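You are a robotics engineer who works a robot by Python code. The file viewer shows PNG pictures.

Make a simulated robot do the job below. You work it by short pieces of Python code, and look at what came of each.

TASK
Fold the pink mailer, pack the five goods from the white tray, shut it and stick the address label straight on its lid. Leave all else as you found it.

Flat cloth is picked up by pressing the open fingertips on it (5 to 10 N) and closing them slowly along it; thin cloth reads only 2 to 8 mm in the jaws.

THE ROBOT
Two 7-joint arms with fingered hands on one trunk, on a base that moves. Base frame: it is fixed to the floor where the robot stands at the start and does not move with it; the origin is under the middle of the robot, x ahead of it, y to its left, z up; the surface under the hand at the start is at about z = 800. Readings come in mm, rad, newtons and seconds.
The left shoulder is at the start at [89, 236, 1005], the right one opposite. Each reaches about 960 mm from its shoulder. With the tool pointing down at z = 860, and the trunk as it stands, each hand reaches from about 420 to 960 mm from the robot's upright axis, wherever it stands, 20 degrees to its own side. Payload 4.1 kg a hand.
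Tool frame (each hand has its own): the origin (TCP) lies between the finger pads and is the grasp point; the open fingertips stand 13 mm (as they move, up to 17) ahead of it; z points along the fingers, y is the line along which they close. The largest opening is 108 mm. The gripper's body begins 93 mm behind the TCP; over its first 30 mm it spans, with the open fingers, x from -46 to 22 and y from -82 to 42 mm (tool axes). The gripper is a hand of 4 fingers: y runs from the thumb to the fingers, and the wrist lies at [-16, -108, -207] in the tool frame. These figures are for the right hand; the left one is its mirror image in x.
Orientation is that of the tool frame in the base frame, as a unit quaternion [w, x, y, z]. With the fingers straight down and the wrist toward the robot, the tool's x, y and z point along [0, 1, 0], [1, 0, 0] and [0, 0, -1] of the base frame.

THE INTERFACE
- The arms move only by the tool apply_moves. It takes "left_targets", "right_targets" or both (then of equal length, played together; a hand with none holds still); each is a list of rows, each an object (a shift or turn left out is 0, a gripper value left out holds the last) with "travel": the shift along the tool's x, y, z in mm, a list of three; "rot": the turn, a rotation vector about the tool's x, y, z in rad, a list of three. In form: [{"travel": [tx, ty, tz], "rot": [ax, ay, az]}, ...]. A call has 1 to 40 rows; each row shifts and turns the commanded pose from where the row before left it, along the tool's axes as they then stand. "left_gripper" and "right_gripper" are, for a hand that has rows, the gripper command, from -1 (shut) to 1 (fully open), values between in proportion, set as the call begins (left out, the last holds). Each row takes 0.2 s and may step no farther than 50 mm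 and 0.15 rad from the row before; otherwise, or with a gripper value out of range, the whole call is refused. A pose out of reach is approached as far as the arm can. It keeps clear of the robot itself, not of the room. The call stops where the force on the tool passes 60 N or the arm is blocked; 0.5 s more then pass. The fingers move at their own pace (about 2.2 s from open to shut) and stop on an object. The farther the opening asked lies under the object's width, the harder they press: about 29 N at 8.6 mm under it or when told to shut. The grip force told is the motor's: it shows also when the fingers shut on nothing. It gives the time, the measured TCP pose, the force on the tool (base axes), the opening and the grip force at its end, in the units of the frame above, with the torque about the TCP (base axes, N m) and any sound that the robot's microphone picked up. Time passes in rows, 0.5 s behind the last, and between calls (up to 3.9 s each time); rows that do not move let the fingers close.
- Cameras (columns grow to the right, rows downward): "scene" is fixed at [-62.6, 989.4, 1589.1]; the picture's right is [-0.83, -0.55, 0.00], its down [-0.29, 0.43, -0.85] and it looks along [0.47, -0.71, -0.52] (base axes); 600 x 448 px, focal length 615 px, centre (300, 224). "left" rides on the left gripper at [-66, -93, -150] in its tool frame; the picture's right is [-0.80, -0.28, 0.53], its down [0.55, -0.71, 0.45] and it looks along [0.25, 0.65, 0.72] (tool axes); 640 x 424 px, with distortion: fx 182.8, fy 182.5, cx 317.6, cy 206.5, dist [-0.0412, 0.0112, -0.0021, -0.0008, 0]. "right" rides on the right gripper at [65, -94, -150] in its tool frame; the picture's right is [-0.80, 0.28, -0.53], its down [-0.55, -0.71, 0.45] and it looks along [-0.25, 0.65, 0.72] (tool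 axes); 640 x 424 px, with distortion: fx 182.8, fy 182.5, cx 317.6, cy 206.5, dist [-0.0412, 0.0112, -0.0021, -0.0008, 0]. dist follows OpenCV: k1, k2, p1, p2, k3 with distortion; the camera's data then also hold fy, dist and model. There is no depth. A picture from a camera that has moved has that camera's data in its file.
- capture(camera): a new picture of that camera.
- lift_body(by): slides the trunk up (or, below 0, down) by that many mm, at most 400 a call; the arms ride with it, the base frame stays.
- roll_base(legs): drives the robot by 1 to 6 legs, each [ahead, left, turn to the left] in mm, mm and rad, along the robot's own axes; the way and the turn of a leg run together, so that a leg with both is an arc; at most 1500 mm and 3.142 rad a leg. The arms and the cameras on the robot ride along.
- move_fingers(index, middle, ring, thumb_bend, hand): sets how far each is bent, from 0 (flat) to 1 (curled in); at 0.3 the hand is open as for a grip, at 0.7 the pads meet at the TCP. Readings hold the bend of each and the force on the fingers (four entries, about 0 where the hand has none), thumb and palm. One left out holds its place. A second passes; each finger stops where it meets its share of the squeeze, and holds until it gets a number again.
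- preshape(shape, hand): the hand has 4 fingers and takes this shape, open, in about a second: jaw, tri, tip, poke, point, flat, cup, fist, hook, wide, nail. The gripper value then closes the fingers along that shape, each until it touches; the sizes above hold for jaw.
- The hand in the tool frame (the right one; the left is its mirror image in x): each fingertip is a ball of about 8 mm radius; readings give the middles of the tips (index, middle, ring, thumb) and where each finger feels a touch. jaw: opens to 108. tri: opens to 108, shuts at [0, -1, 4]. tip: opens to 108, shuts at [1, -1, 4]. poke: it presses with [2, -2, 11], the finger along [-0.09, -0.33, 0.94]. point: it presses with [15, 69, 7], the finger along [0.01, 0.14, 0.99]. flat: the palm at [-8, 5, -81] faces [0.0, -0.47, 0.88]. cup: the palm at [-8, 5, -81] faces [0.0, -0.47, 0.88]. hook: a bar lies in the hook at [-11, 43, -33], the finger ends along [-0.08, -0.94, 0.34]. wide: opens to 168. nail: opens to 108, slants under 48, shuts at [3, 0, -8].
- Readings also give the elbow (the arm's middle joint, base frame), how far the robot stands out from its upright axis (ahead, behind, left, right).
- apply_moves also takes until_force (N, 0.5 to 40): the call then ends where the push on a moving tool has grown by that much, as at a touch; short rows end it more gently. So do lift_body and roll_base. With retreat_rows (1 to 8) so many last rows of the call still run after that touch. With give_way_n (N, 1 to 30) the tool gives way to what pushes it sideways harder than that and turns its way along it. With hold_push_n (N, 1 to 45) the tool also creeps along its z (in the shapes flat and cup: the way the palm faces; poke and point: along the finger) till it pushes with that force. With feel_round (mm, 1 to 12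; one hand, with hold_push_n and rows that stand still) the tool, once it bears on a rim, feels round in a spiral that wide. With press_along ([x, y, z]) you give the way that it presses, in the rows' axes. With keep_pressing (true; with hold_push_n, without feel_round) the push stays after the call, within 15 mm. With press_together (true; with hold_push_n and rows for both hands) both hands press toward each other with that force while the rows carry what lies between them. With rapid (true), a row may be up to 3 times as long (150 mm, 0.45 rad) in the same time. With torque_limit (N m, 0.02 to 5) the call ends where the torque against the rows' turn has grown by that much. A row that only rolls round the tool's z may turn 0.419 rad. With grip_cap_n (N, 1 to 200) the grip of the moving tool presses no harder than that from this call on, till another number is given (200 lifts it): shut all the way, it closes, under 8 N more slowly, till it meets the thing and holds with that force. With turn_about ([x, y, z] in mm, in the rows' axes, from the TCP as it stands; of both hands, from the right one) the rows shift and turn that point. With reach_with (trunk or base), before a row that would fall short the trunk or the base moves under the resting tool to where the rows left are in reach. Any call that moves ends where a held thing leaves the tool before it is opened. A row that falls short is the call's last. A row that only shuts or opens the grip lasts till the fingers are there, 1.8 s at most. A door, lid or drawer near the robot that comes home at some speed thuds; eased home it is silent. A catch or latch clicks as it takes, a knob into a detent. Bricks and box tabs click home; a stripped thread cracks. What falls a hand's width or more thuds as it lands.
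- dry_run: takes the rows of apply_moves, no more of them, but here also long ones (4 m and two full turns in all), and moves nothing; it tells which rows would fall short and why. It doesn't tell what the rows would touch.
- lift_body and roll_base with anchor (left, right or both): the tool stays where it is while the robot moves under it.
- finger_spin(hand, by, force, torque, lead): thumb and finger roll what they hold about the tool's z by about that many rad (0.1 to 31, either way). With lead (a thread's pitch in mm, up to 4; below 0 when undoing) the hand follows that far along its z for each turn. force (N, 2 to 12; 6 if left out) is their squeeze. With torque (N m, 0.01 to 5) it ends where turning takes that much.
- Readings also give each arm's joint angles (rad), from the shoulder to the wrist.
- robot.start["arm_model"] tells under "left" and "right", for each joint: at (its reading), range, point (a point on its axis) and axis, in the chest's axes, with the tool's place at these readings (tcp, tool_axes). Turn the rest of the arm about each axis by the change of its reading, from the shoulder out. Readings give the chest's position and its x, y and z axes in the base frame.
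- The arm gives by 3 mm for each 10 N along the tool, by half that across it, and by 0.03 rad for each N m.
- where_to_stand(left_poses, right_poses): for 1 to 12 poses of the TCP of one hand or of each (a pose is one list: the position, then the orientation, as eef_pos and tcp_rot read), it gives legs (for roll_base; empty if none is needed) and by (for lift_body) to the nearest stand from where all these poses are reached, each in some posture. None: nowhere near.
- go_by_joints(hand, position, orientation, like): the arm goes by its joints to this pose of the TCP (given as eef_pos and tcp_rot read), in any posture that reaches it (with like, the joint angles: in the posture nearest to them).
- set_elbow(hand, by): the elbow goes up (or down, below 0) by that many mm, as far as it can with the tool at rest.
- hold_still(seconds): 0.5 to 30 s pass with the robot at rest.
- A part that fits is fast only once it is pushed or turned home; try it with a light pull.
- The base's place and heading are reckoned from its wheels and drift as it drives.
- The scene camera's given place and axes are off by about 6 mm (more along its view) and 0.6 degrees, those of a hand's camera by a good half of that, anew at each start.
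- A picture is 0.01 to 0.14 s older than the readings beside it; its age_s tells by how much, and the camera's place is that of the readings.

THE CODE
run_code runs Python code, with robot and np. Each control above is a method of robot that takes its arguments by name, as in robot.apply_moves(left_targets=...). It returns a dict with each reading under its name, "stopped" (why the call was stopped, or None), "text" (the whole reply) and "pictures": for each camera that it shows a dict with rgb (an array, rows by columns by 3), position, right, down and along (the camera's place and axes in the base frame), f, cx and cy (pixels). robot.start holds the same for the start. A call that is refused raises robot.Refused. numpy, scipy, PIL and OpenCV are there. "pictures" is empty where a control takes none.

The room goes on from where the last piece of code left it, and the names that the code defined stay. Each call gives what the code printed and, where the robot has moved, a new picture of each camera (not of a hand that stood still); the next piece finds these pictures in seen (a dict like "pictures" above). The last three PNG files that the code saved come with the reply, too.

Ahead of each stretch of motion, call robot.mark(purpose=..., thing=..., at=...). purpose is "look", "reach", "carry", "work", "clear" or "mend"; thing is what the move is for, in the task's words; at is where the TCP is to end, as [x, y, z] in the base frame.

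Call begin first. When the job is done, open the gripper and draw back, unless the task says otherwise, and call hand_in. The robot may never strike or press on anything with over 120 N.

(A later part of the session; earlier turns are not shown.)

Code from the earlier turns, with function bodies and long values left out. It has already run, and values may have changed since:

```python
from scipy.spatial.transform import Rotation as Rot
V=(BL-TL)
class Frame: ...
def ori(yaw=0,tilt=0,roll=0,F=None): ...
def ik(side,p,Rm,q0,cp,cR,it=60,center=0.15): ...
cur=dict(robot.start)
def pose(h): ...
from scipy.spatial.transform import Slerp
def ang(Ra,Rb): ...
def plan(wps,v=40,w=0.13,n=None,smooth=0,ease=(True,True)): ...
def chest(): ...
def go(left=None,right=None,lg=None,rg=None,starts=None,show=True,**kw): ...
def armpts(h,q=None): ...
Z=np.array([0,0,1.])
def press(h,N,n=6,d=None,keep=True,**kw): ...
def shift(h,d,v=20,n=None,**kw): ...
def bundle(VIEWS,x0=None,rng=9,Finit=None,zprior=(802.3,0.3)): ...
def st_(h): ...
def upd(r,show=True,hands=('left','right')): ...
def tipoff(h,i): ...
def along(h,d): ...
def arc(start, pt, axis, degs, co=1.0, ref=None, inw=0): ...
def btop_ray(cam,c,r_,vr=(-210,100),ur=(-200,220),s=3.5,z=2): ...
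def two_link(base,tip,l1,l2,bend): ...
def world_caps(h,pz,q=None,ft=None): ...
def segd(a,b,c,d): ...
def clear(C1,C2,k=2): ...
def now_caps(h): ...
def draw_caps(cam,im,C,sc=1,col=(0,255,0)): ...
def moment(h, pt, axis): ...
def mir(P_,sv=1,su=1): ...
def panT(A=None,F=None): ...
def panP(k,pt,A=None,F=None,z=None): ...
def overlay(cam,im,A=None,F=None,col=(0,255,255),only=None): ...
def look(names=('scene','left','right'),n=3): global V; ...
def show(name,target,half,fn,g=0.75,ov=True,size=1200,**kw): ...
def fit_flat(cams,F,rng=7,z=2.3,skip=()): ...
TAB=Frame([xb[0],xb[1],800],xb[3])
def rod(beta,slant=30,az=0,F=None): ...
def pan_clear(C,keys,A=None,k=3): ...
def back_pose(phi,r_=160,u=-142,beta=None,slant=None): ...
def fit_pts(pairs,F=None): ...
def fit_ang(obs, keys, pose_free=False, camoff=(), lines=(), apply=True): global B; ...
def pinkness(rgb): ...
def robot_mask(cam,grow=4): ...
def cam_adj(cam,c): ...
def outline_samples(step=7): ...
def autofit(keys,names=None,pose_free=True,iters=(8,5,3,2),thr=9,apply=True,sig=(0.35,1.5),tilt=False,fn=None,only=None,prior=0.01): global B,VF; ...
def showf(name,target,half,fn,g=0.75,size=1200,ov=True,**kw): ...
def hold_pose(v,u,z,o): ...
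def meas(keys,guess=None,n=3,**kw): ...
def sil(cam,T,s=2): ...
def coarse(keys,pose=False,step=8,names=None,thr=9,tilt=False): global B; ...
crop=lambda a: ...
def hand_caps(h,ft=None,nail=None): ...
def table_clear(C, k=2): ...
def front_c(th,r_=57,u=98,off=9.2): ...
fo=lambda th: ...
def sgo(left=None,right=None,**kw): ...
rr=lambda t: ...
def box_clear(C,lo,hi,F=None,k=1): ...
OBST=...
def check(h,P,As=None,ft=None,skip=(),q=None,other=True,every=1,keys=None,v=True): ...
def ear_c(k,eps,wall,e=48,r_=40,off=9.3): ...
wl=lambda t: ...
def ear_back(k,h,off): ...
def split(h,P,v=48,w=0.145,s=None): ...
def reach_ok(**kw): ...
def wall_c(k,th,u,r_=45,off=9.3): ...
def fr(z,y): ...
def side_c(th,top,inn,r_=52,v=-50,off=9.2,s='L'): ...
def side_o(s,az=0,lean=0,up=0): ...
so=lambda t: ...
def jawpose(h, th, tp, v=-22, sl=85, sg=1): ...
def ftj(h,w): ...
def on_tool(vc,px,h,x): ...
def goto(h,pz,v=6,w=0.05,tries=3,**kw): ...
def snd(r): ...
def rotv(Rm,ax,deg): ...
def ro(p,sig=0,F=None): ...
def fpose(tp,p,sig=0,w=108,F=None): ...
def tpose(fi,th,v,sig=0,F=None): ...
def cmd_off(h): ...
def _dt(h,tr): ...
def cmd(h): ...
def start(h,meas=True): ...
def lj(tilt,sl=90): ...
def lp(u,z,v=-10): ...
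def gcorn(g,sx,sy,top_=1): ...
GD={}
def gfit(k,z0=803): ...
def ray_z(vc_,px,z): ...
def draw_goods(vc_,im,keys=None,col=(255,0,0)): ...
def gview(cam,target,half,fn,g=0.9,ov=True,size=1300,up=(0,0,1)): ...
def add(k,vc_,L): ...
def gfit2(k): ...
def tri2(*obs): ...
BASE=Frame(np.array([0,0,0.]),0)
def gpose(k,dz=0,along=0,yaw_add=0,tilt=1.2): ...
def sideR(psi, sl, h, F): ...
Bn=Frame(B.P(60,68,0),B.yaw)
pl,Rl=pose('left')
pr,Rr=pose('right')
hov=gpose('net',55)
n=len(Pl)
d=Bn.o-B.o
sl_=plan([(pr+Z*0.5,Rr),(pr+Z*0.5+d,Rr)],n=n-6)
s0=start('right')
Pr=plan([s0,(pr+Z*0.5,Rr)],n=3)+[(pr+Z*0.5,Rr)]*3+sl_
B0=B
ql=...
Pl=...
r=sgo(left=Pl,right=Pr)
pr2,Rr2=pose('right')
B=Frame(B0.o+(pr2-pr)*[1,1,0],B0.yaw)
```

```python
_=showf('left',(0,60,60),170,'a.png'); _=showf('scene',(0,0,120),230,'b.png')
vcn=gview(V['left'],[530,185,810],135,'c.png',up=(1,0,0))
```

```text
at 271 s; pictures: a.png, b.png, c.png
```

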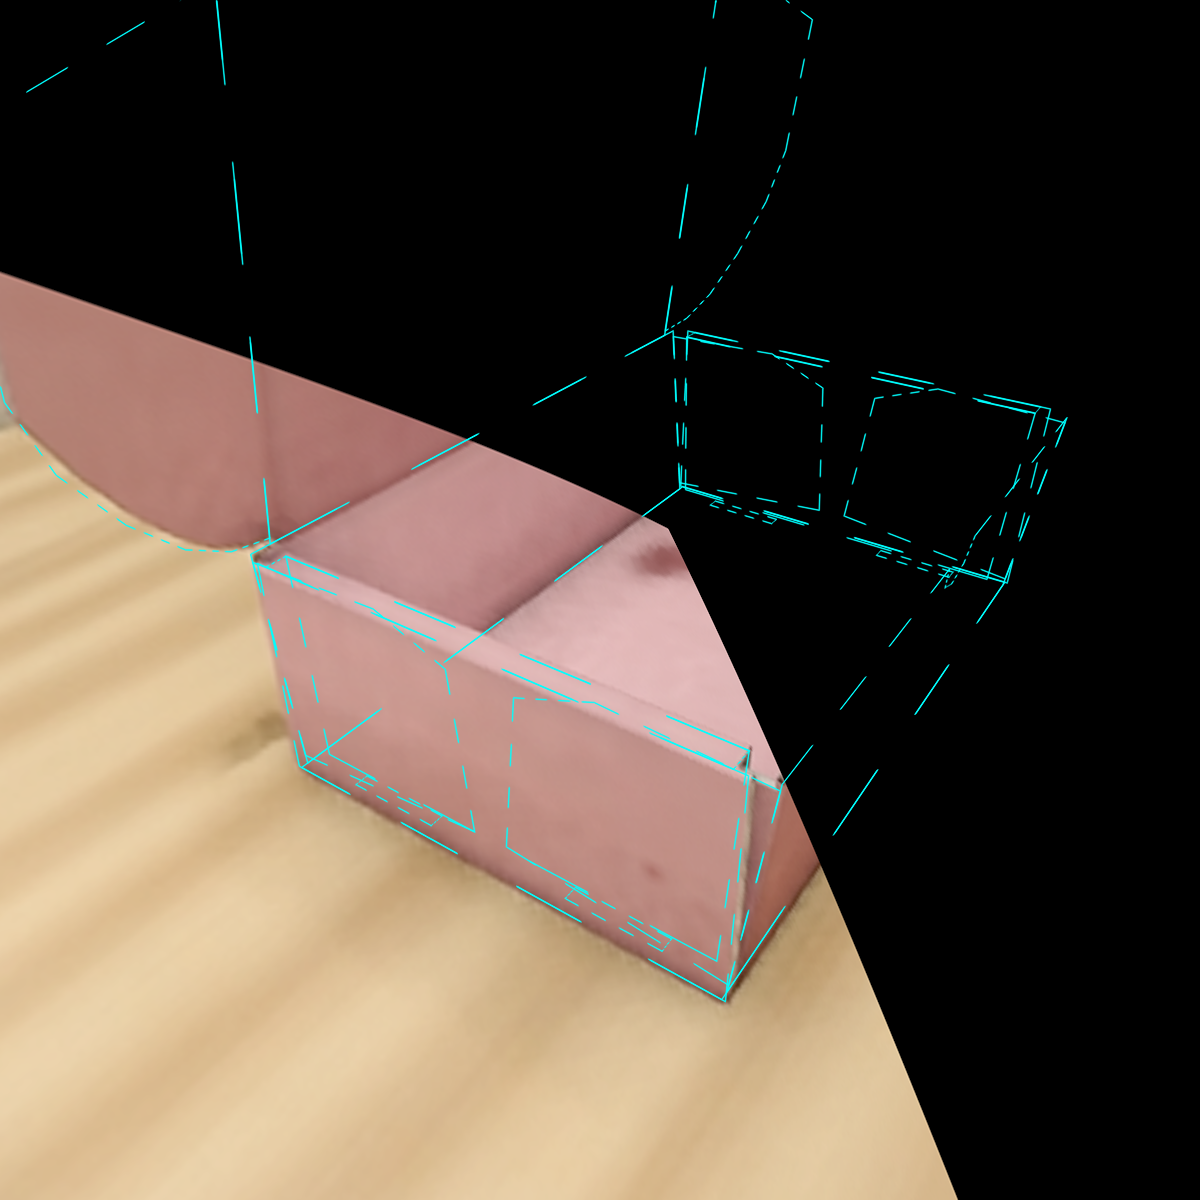

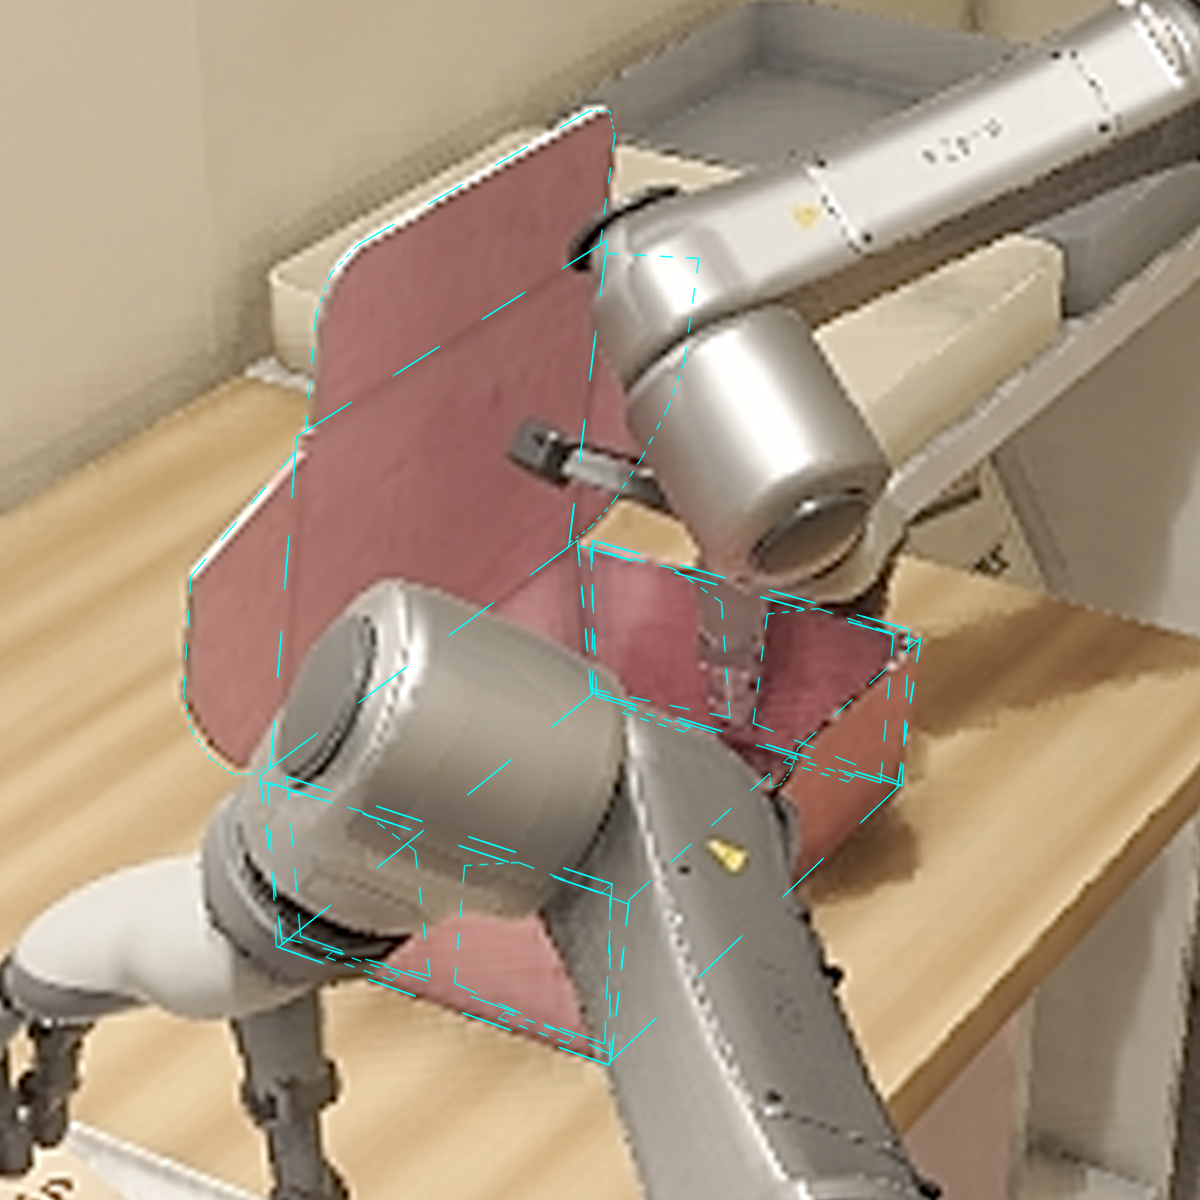

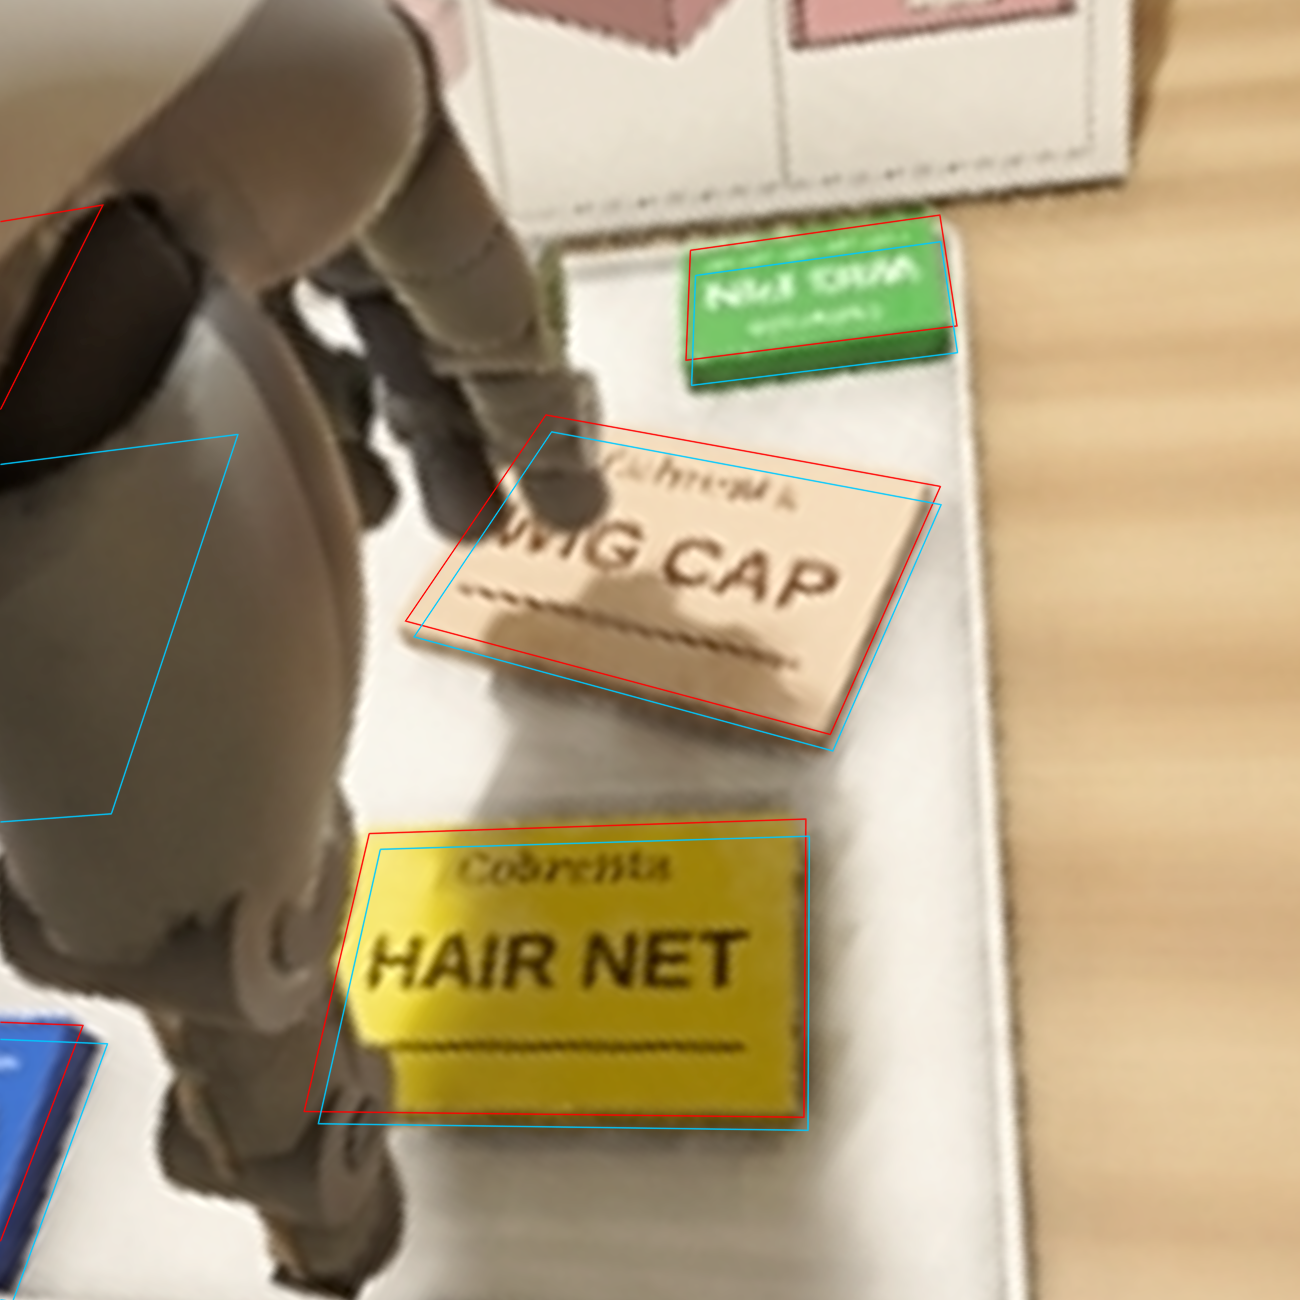

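```python
robot.mark(purpose='reach',thing='hair net',at=[461,201,818])
r=robot.preshape(shape='tri',hand='left'); upd(r,True,hands=['left']); print(cur['left_fingertips'],cur['left_bend'],cur['left_gripper_width'])
```

```text
t 272.0 stopped: None | 
  left box [-45.1 334.5  74.5] F [-1.  -0.   0.4] w 105.0 g 0.0 ff [0.0, 0.1, 0.0, 0.1, 0.1, 0.1]
  tips [[15.3, 326.8, 71.4], [-106.4, 339.5, 71.3]] touch None [] mean [0. 0. 0.]
[[-9.3, 60.1, 4.3], [9.3, 61.0, 4.9], [27.4, -7.9, -55.1], [6.7, -61.2, 1.9]] [0.31, 0.3, 0.92, 0.32] 105.0
at 272 s; pictures: scene, left
```

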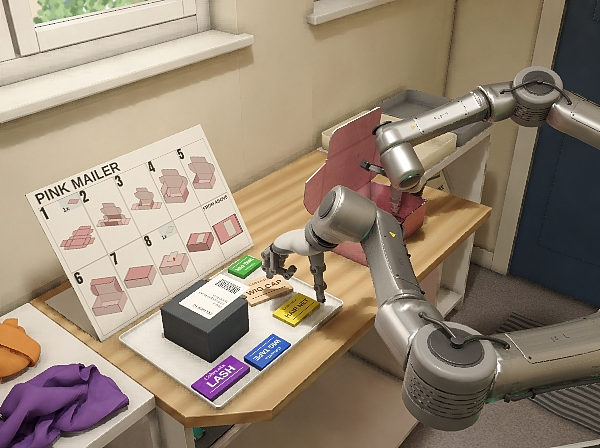

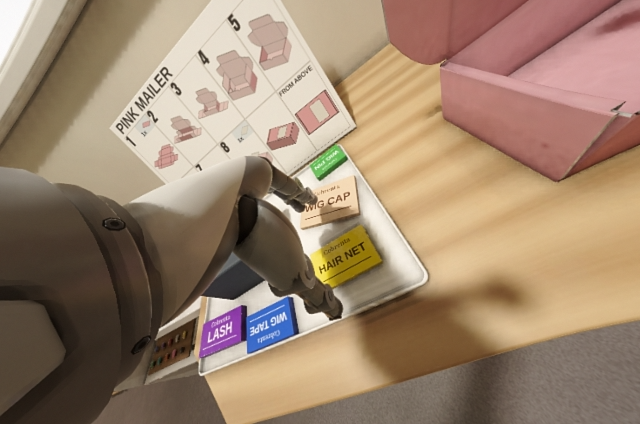

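```python
GD['net'][:2]+=[0.7,1.5]
pr,Rr=pose('right')
up=B.R@np.array([-16,0,78.])
Rw=(B.P(25,-255,185),sideR(75,38,'right',B))
Pr1=[(pr,Rr)]*2+plan([(pr,Rr),(pr+up,Rr)],n=5,ease=(True,False))
Pr2=plan([Pr1[-1],(B.P(-30,-190,135),Slerp([0,1],Rot.from_matrix([Rr,Rw[1]]))(0.3).as_matrix()),Rw],v=35,w=0.13,smooth=25)
q,w=check('right',Pr1+Pr2,ft=ftj('right',32))
g=gpose('net',4,tilt=1.6); Pl=plan([pose('left'),g],n=7)
print(reach_ok(left=Pl,right=Pr1))
```

```text
0 e0 m0.28 [ 1.1 -1.7  1.7 -0.6] [(8, 'th3', 'floor'), (10, 'idx3', 'outR'), (11, 'th3', 'inR')] [(10, 'th3', 'table')] [(199, 'wrist2', 'cam')]
1 e0 m0.31 [ 1.1 -1.6  1.7 -0.6] [(8, 'th3', 'floor'), (10, 'idx3', 'outR'), (11, 'th3', 'inR')] [(10, 'th3', 'table')] [(199, 'wrist2', 'cam')]
2 e0 m0.32 [ 1.1 -1.6  1.7 -0.6] [(10, 'idx3', 'outR'), (11, 'th3', 'inR'), (12, 'idx3', 'eBR')] [(17, 'th3', 'table')] [(198, 'wrist2', 'cam')]
3 e0 m0.32 [ 1.2 -1.6  1.7 -0.6] [(10, 'idx3', 'outR'), (11, 'th3', 'inR'), (12, 'mid3', 'outR')] [(31, 'th3', 'table')] [(197, 'wrist2', 'cam')]
4 e0 m0.31 [ 1.2 -1.5  1.7 -0.6] [(10, 'idx3', 'outR'), (11, 'idx3', 'topR'), (11, 'th3', 'inR')] [(50, 'th3', 'table')] [(197, 'wrist2', 'cam')]
5 e0 m0.31 [ 1.2 -1.5  1.7 -0.7] [(11, 'th3', 'inR'), (11, 'th3', 'topR'), (12, 'idx3', 'outR')] [(69, 'th3', 'table')] [(198, 'wrist2', 'cam')]
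6 e0 m0.30 [ 1.2 -1.5  1.7 -0.7] [(20, 'th3', 'inR'), (20, 'th3', 'topR'), (24, 'mid3', 'outR')] [(88, 'th3', 'table')] [(201, 'wrist2', 'cam')]
7 e0 m0.34 [ 1.3 -1.5  1.7 -0.7] [(19, 'th3', 'inR'), (19, 'th3', 'topR'), (22, 'th3', 'outR')] [(92, 'th3', 'table')] [(217, 'wrist2', 'cam')]
8 e0 m0.41 [ 1.4 -1.6  1.6 -0.7] [(24, 'th3', 'outR'), (24, 'th3', 'topR'), (25, 'th3', 'eFR')] [(100, 'th3', 'table')] [(249, 'wrist2', 'cam')]
9 e0 m0.49 [ 1.5 -1.7  1.5 -0.7] [(40, 'th3', 'outR'), (40, 'th3', 'topR'), (42, 'th3', 'eFR')] [(108, 'ring3', 'table')] [(294, 'wrist2', 'cam')]
10 e0 m0.57 [ 1.7 -1.7  1.4 -0.7] [(61, 'th3', 'outR'), (61, 'th3', 'topR'), (63, 'th3', 'eFR')] [(114, 'ring3', 'table')] [(339, 'wrist2', 'cam')]
11 e0 m0.66 [ 1.7 -1.8  1.3 -0.8] [(69, 'idx3', 'dustR'), (74, 'idx2', 'dustR'), (76, 'th3', 'outR')] [(120, 'ring3', 'table')] [(367, 'cam', 'cam')]
12 e0 m0.75 [ 1.8 -1.9  1.2 -0.9] [(66, 'idx3', 'dustR'), (72, 'idx2', 'dustR'), (82, 'idx1', 'dustR')] [(123, 'ring2', 'beige')] [(391, 'cam', 'cam')]
13 e0 m0.73 [ 1.8 -1.9  1.1 -1. ] [(63, 'idx3', 'dustR'), (71, 'idx2', 'dustR'), (79, 'mid3', 'dustR')] [(115, 'ring2', 'beige')] [(416, 'cam', 'cam')]
14 e0 m0.73 [ 1.8 -1.9  1.  -1.1] [(63, 'idx3', 'dustR'), (72, 'idx2', 'dustR'), (78, 'mid3', 'dustR')] [(108, 'ring2', 'beige')] [(442, 'cam', 'cam')]
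15 e0 m0.76 [ 1.8 -1.8  0.8 -1.3] [(64, 'idx3', 'dustR'), (75, 'idx2', 'dustR'), (78, 'mid3', 'dustR')] [(103, 'ring2', 'beige')] [(469, 'cam', 'cam')]
16 e0 m0.81 [ 1.7 -1.7  0.7 -1.5] [(66, 'idx3', 'dustR'), (78, 'idx2', 'dustR'), (79, 'th3', 'dustR')] [(101, 'ring2', 'beige')] [(488, 'th3', 'cam')]
17 e0 m0.88 [ 1.6 -1.5  0.5 -1.8] [(70, 'idx3', 'dustR'), (81, 'th3', 'dustR'), (83, 'idx2', 'dustR')] [(101, 'ring2', 'beige')] [(499, 'th3', 'cam')]
18 e0 m0.92 [ 1.6 -1.3  0.5 -2. ] [(73, 'idx3', 'dustR'), (84, 'th3', 'dustR'), (85, 'mid3', 'dustR')] [(102, 'ring3', 'beige')] [(506, 'th3', 'cam')]
19 e0 m0.84 [ 1.6 -1.2  0.5 -2.2] [(75, 'idx3', 'dustR'), (85, 'th3', 'dustR'), (86, 'mid3', 'dustR')] [(103, 'ring3', 'beige')] [(510, 'th3', 'cam')]
True
at 272 s; pictures: scene
```

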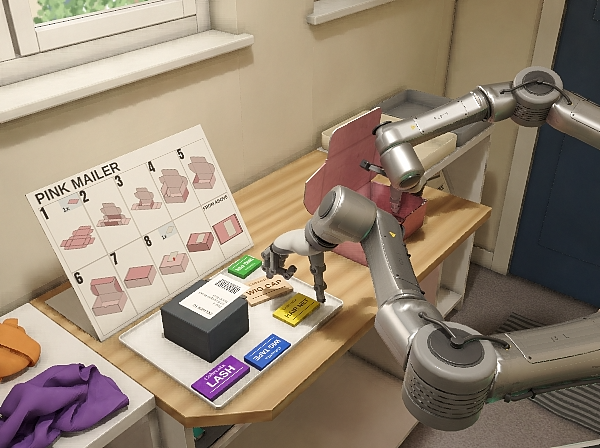

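```python
robot.mark(purpose='reach',thing='hair net',at=[round(float(a)) for a in g[0]])
r=sgo(left=Pl,right=Pr1,lg=70,rg=32); snd(r)
look(('left',)); vcn=gview(V['left'],[462,200,810],75,'a.png',up=(1,0,0)); print(cur['left_fingertips'])
```

```text
t 274.6 stopped: None | 
  left box [-43.7 335.3  22.7] F [ 0.4 -0.4 -0.4] w 71.4 g 0.1 ff [0.0, 0.0, 0.1, 0.1, 0.1, 0.1]
  right box [ -17.9 -111.4  102.2] F [-0.4  1.8  0.1] w 31.1 g 0.0 ff [0.0, 0.0, 0.0, 0.1, 0.1, 0.0]
  tips [[-1.0, 326.7, 19.2], [-87.1, 339.7, 18.8]] touch None [] mean [0. 0. 0.]
  tips [[-6.6, -134.5, 104.0], [-22.0, -87.5, 95.2]] touch None [] mean [0. 0. 0.]
   left rows 7 meas-aim [ 0.1 -0.8  0.4] deg 0.11
   right rows 7 meas-aim [ 1.6  0.5 -0.8] deg 0.13
[[-9.8, 42.3, 4.6], [10.1, 42.8, 4.8], [27.5, -7.2, -60.2], [5.7, -43.4, 2.7]]
at 275 s; pictures: scene, right, left, a.png
```

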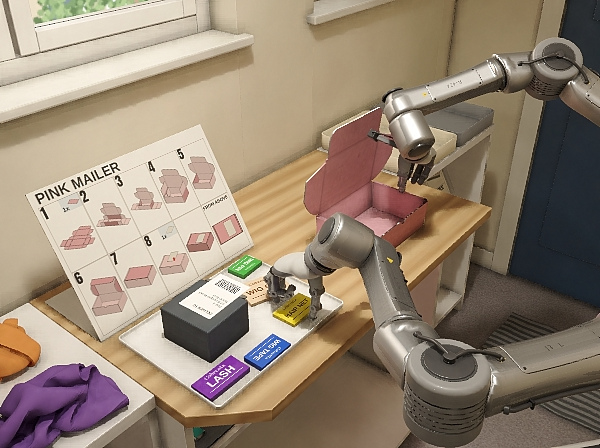

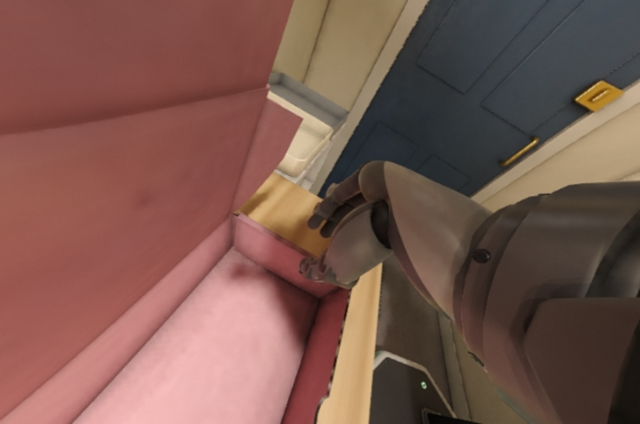

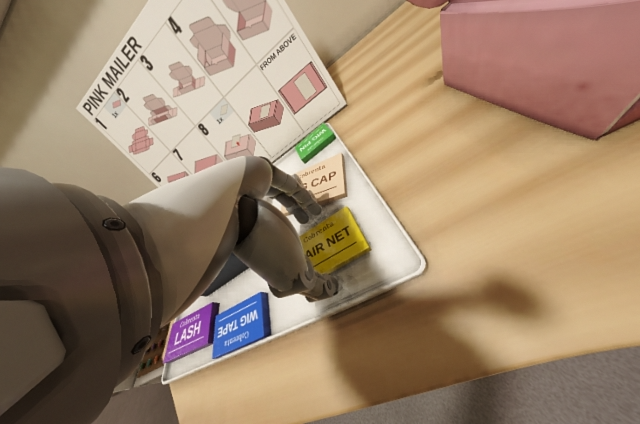

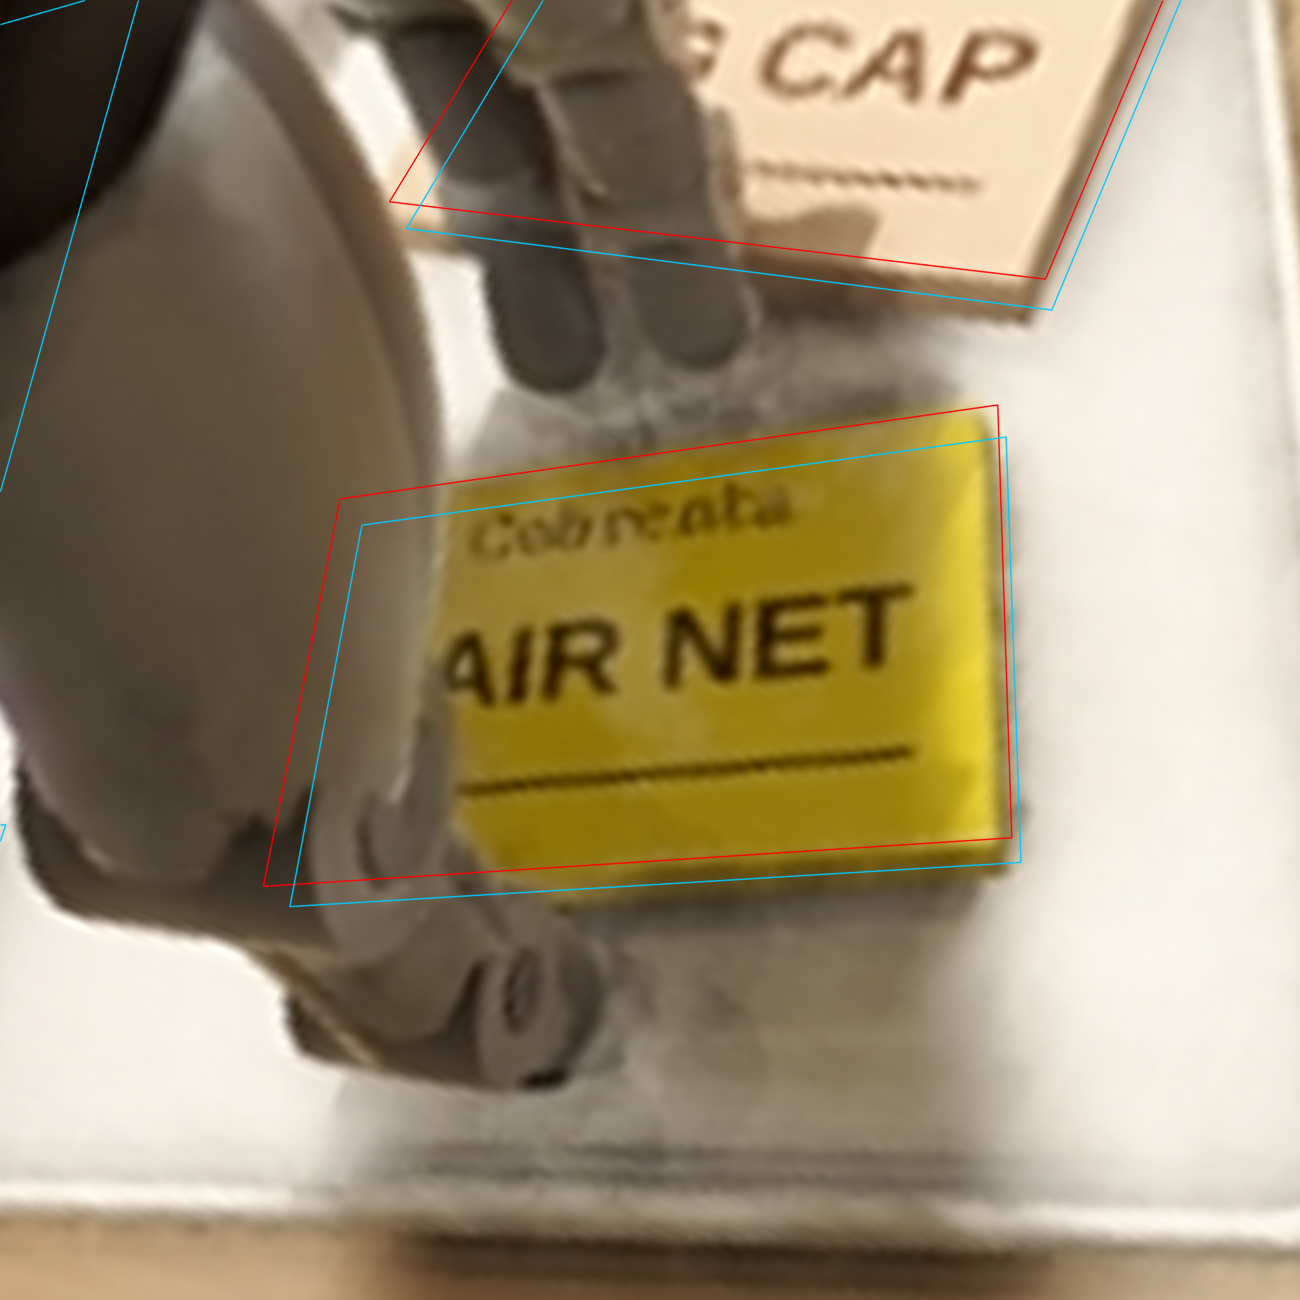

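```python
robot.mark(purpose='reach',thing='hair net',at=[462,202,817])
p,Rm=pose('left')
r=go(left=[(p-Z*a,Rm) for a in(3,6,9,12)],until_force=2.5)
print(cur['left_eef_pos'],cur.get('left_touch'))
p,Rm=pose('left')
r=go(left=[(p,Rm)]*5,lg=0,grip_cap_n=8,hold_push_n=2.5,starts={'left':(p,Rm)})
print(cur['left_eef_pos'],cur['left_fingertips'],cur.get('left_touch'))
```

```text
t 275.9 stopped: stopped in row 4 (left hand): the force on the tool changed by as much as was asked; the commanded pose now lies on the row's line, as far along as the tool got | 
  left box [-42.9 334.6  18.1] F [ 1.  -0.6  1.2] w 71.5 g 0.0 ff [0.1, 0.1, 0.1, 0.1, 1.0, 0.0]
  tips [[-0.3, 325.9, 14.5], [-86.4, 339.1, 14.4]] touch [None, None, None, [1.0, -48.6, 12.2]] [[-91.2, 334.2, 4.8]] mean [0. 0. 0.]
   left rows 4 meas-aim [ 0.8 -0.7  7.4] deg 0.27
[462.7, 200.2, 818.1] [None, None, None, [1.0, -48.6, 12.2]]
t 278.6 stopped: None | 
  left box [-44.2 335.2  17.9] F [-0.7 -0.2  3.3] w 48.5 g 8.6 ff [3.3, 4.6, 0.0, 0.0, 10.1, 0.0]
  tips [[-14.8, 326.9, 15.1], [-81.3, 338.7, 13.5]] touch [[-8.9, 24.7, 5.0], [9.0, 24.3, 5.1], None, [1.9, -33.4, 6.1]] [[-19.1, 326.9, 13.5], [-20.0, 344.8, 13.3], [-77.5, 336.1, 11.0]] mean [-0.3  -0.24  2.8 ]
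   left rows 5 meas-aim [-1.3  0.6 -0.2] deg 0.0
[461.5, 200.9, 817.9] [[-9.1, 29.1, 3.5], [9.6, 28.3, 4.4], [27.1, -4.4, -69.9], [4.6, -37.1, 3.5]] [[-8.9, 24.7, 5.0], [9.0, 24.3, 5.1], None, [1.9, -33.4, 6.1]]
at 279 s; pictures: scene, left
```

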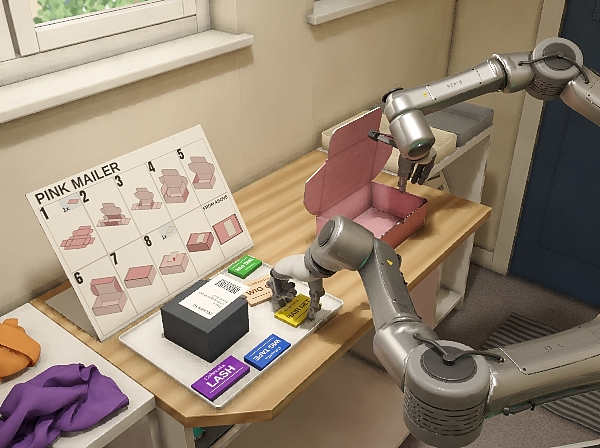

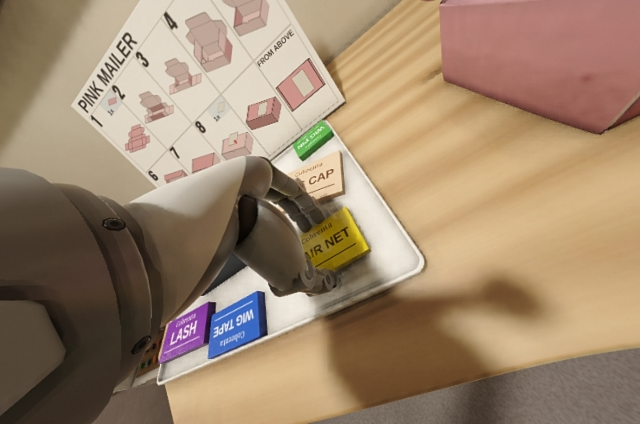

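```python
def carry_path(v,u,zset,yaw=0,via=None,tilt=1.6,zc=112):
    p,Rm=pose('left'); R2=ori(yaw,tilt,0); pb=B.inv(p)
    P=[(p+Z*a,Rm) for a in(5,13)]
    wp=[P[-1],(p+Z*45,Rm)]+(via or [])+[(B.P(-24,185,zc),R2),(B.P(-18,u+12,zc),R2),(B.P(v-3,u,70),R2),(B.P(v,u,zset+6),R2)]
    P+=plan(wp,v=44,w=0.13,smooth=30)+[(B.P(v,u,zset),R2)]
    return P
Pl=carry_path(0,-52,16.0)
Pr=plan([pose('right'),(B.P(-30,-190,135),Slerp([0,1],Rot.from_matrix([Rr,Rw[1]]))(0.3).as_matrix()),Rw],v=35,w=0.13,smooth=25)
print(len(Pl),len(Pr))
ql=np.array(cur['left_joint angles']); qr=np.array(cur['right_joint angles'])
for i in range(len(Pl)):
    pz=Pr[min(i,len(Pr)-1)]; qr,_,_,_=ik('right',*pz,qr,*chest(),it=14)
    print(np.round(B.inv(Pl[i][0])),end=' '); ql,w=check('left',[Pl[i]],q=ql,other=world_caps('right',pz,qr),skip=[(a,'floor') for a in('idx3','mid3','th3')])
print(reach_ok(left=Pl,right=Pr))
```

```text
16 13
[-44. 335.  23.] 0 e0 m0.59 [ 1.9  1.  -1.1  1. ] [(164, 'palm', 'dustL'), (167, 'idx1', 'dustL'), (173, 'cam', 'outL')] [(-9, 'th3', 'wtray')] [(233, 'cam', 'wrist2')]
[-44. 335.  31.] 0 e0 m0.59 [ 1.9  1.  -1.1  1. ] [(163, 'palm', 'dustL'), (165, 'idx1', 'dustL'), (173, 'idx2', 'dustL')] [(-9, 'th3', 'wtray')] [(262, 'cam', 'wrist2')]
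[-43. 329.  47.] 0 e0 m0.59 [ 1.9  1.1 -1.1  1. ] [(156, 'palm', 'dustL'), (157, 'idx1', 'dustL'), (161, 'idx2', 'dustL')] [(2, 'th3', 'wtray')] [(296, 'cam', 'wrist2')]
[-40. 306.  70.] 0 e0 m0.58 [ 1.9  1.1 -1.2  1. ] [(132, 'idx1', 'dustL'), (134, 'idx2', 'dustL'), (134, 'palm', 'dustL')] [(24, 'th3', 'wtray')] [(314, 'cam', 'wrist2')]
[-35. 266.  85.] 0 e0 m0.58 [ 1.9  1.1 -1.2  1.1] [(92, 'idx1', 'dustL'), (94, 'idx2', 'dustL'), (98, 'palm', 'dustL')] [(40, 'th3', 'wtray')] [(298, 'cam', 'cam')]
[-29. 225.  99.] 0 e0 m0.59 [ 1.9  1.1 -1.3  1.1] [(56, 'idx1', 'dustL'), (58, 'idx2', 'dustL'), (66, 'palm', 'dustL')] [(57, 'mid3', 'wtray')] [(279, 'cam', 'cam')]
[-25. 183. 109.] 0 e0 m0.61 [ 1.9  1.1 -1.3  1.2] [(35, 'idx1', 'dustL'), (36, 'idx2', 'dustL'), (43, 'mid1', 'dustL')] [(85, 'mid3', 'wtray')] [(262, 'cam', 'cam')]
[-23. 140. 112.] 0 e0 m0.63 [ 1.9  1.1 -1.4  1.2] [(28, 'idx3', 'outL'), (28, 'idx3', 'topL'), (31, 'idx3', 'inL')] [(98, 'th3', 'table')] [(245, 'cam', 'cam')]
[-22.  96. 112.] 0 e0 m0.62 [ 1.9  1.1 -1.4  1.3] [(24, 'th3', 'inL'), (24, 'th3', 'topL'), (25, 'mid3', 'inL')] [(98, 'th3', 'table')] [(230, 'cam', 'cam')]
[-20.  53. 112.] 0 e0 m0.61 [ 1.8  1.1 -1.4  1.4] [(31, 'th3', 'front'), (32, 'idx1', 'lid'), (34, 'idx2', 'lid')] [(98, 'th3', 'table')] [(215, 'cam', 'cam')]
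[-19.   9. 111.] 0 e0 m0.61 [ 1.8  1.1 -1.4  1.4] [(31, 'idx1', 'lid'), (32, 'idx2', 'lid'), (32, 'th3', 'front')] [(98, 'th3', 'table')] [(201, 'cam', 'cam')]
[-14. -32. 101.] 0 e0 m0.62 [ 1.7  1.1 -1.4  1.4] [(27, 'th3', 'front'), (28, 'idx1', 'lid'), (29, 'idx2', 'lid')] [(87, 'th3', 'table')] [(170, 'cam', 'th2')]
[ -5. -49.  63.] 0 e0 m0.67 [ 1.6  1.  -1.3  1.5] [(23, 'idx1', 'lid'), (25, 'idx2', 'lid'), (25, 'th2', 'front')] [(49, 'th3', 'table')] [(145, 'cam', 'th3')]
[ -1. -52.  35.] 0 e0 m0.70 [ 1.6  1.  -1.3  1.5] [(23, 'idx1', 'back'), (23, 'idx1', 'lid'), (25, 'idx2', 'back')] [(21, 'th3', 'table')] [(139, 'cam', 'th3')]
[  0. -52.  22.] 0 e0 m0.71 [ 1.6  0.9 -1.3  1.5] [(21, 'idx1', 'back'), (23, 'idx2', 'back'), (23, 'idx2', 'floor')] [(8, 'th3', 'table')] [(138, 'cam', 'th3')]
[  0. -52.  16.] 0 e0 m0.72 [ 1.6  0.9 -1.3  1.5] [(17, 'idx2', 'floor'), (17, 'mid2', 'floor'), (20, 'idx1', 'back')] [(2, 'th3', 'table')] [(138, 'cam', 'th3')]
True
at 279 s; pictures: scene
```

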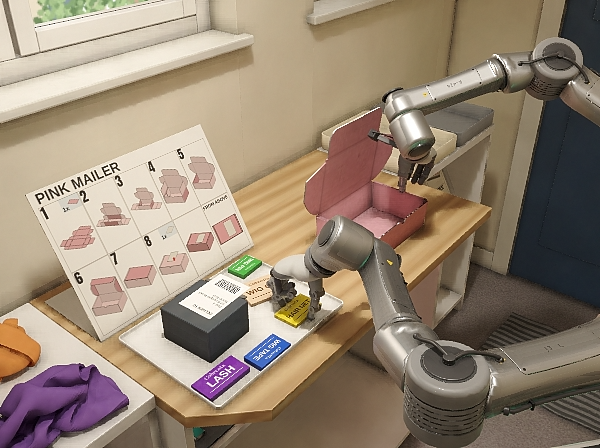

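```python
robot.mark(purpose='carry',thing='hair net',at=[round(float(a)) for a in Pl[-1][0]])
r=sgo(left=Pl,right=Pr); snd(r); print(cur['left_fingertips'])
```

```text
t 283.0 stopped: None | 
  left box [ -0.1 -54.   17.2] F [ 0.  -1.1  3.1] w 48.5 g 7.8 ff [3.1, 5.1, 0.1, 0.1, 9.0, 0.0]
  right box [  25.6 -255.   183.6] F [-0.3 -0.8 -0.2] w 31.1 g 0.0 ff [0.0, 0.0, 0.1, 0.0, 0.1, 0.0]
  tips [[29.0, -63.1, 14.4], [-37.1, -49.3, 12.8]] touch [[-9.4, 23.1, 5.1], [8.3, 24.2, 5.3], None, [2.8, -32.4, 4.1]] [[23.1, -63.4, 12.7], [24.2, -45.7, 12.5], [-32.4, -51.1, 12.3]] mean [0. 0. 0.]
  tips [[50.9, -253.6, 188.4], [1.9, -247.6, 179.6]] touch None [] mean [0. 0. 0.]
   left rows 16 meas-aim [-0.1 -2.   1.2] deg 0.26
   right rows 16 meas-aim [ 0.6  0.  -1.4] deg 0.1
[[-9.1, 29.1, 3.5], [9.6, 28.3, 4.4], [27.1, -4.4, -69.9], [4.6, -37.1, 3.5]]
at 283 s; pictures: scene, right, left
```

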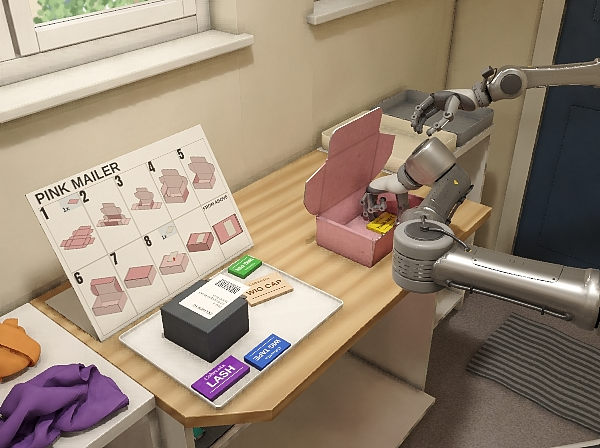

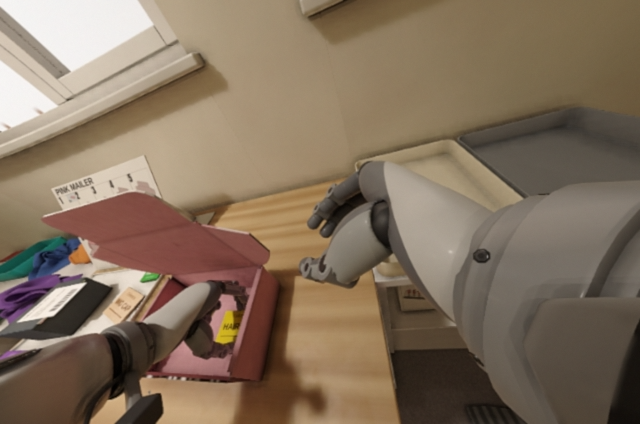

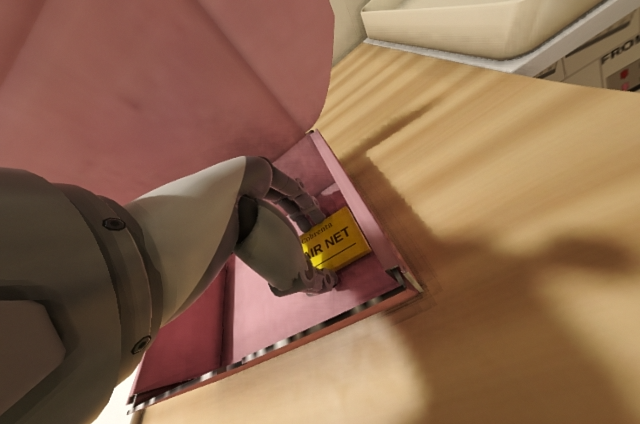

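```python
lc=TAB.inv(np.array([[601.9,376.5,882],[526,379.8,882],[521.1,265.4,882],[598.5,261.7,882.]])); print(np.round(lc))
OBST['label']=(tuple(lc.min(0)-[0,0,6]),tuple(lc.max(0)+[0,0,3])); OBST['wtray']=((-130,287,0),(140,650,3))
def leave_path(hov,via=None,zc=108):
    p,Rm=pose('left'); pb=B.inv(p)
    P=[(p+Z*0.8,Rm)]*2
    wp=[P[-1],(B.P(pb[0]-3,pb[1],70),Rm),(B.P(-18,pb[1]+14,zc),Rm),(B.P(-22,175,zc),Rm)]+(via or [])+[hov]
    return P+plan(wp,v=46,w=0.14,smooth=30)
GD['cap'][:2]+=[-0.5,1.5]
hov=gpose('cap',32,tilt=1.4)
Pl=leave_path(hov,via=[(hov[0]+np.array([-22,-22,28]),ori(-22,1.4,0,BASE))])
q,w=check('left',Pl,ft=None,skip=[(a,'floor') for a in('idx3','mid3','th3','idx2','mid2')],v=True,every=2)
if w>0:
    robot.mark(purpose='reach',thing='wig cap',at=[round(float(a)) for a in hov[0]])
    r=sgo(left=Pl,lg=66); snd(r)
    look(); vcn=gview(V['left'],[590,165,810],105,'a.png',up=(1,0,0))
```

```text
[[ 56. 561.  82.]
 [-20. 556.  82.]
 [-13. 442.  82.]
 [ 64. 446.  82.]]
0 e0 m0.63 [ 1.6  0.9 -1.4  1.4] [(21, 'idx1', 'back'), (22, 'idx2', 'back'), (24, 'mid1', 'back')] [(5, 'th3', 'table')] [(137, 'cam', 'th3')]
2 e0 m0.63 [ 1.6  0.9 -1.4  1.4] [(23, 'idx1', 'lid'), (24, 'idx1', 'back'), (25, 'idx2', 'back')] [(22, 'th3', 'table')] [(138, 'cam', 'th3')]
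4 e0 m0.59 [ 1.7  1.  -1.4  1.4] [(26, 'th3', 'front'), (29, 'idx1', 'lid'), (30, 'idx2', 'lid')] [(87, 'th3', 'table')] [(179, 'cam', 'th3')]
6 e0 m0.65 [ 1.8  1.1 -1.4  1.4] [(29, 'th3', 'front'), (32, 'idx1', 'lid'), (33, 'idx2', 'lid')] [(95, 'th3', 'table')] [(252, 'cam', 'th3')]
8 e0 m0.63 [ 1.9  1.1 -1.3  1.3] [(25, 'idx3', 'outL'), (25, 'idx3', 'topL'), (29, 'idx3', 'inL')] [(94, 'th3', 'table')] [(329, 'cam', 'th3')]
10 e0 m0.70 [ 1.8  1.2 -1.1  1. ] [(34, 'idx1', 'dustL'), (35, 'idx2', 'dustL'), (42, 'palm', 'dustL')] [(82, 'th3', 'wtray')] [(410, 'cam', 'th3')]
12 e0 m0.92 [ 1.6  1.4 -0.9  0.5] [(95, 'idx1', 'dustL'), (95, 'palm', 'dustL'), (98, 'idx2', 'dustL')] [(56, 'th3', 'wtray')] [(491, 'cam', 'th3')]
14 e0 m1.06 [ 1.5  1.5 -0.9  0.3] [(121, 'palm', 'dustL'), (123, 'idx1', 'dustL'), (131, 'idx2', 'dustL')] [(34, 'th3', 'wtray')] [(522, 'cam', 'th3')]
t 287.0 stopped: None | 
  left box [ 50.4 323.6  49.6] F [ 0.1 -0.2 -0.9] w 66.4 g 0.0 ff [0.0, 0.1, 0.0, 0.0, 0.0, 0.0]
  tips [[85.7, 302.0, 47.0], [13.6, 340.8, 44.9]] touch None [] mean [0. 0. 0.]
   left rows 15 meas-aim [ 0.4 -2.3 -0.7] deg 0.18
at 287 s; pictures: scene, left, a.png
```

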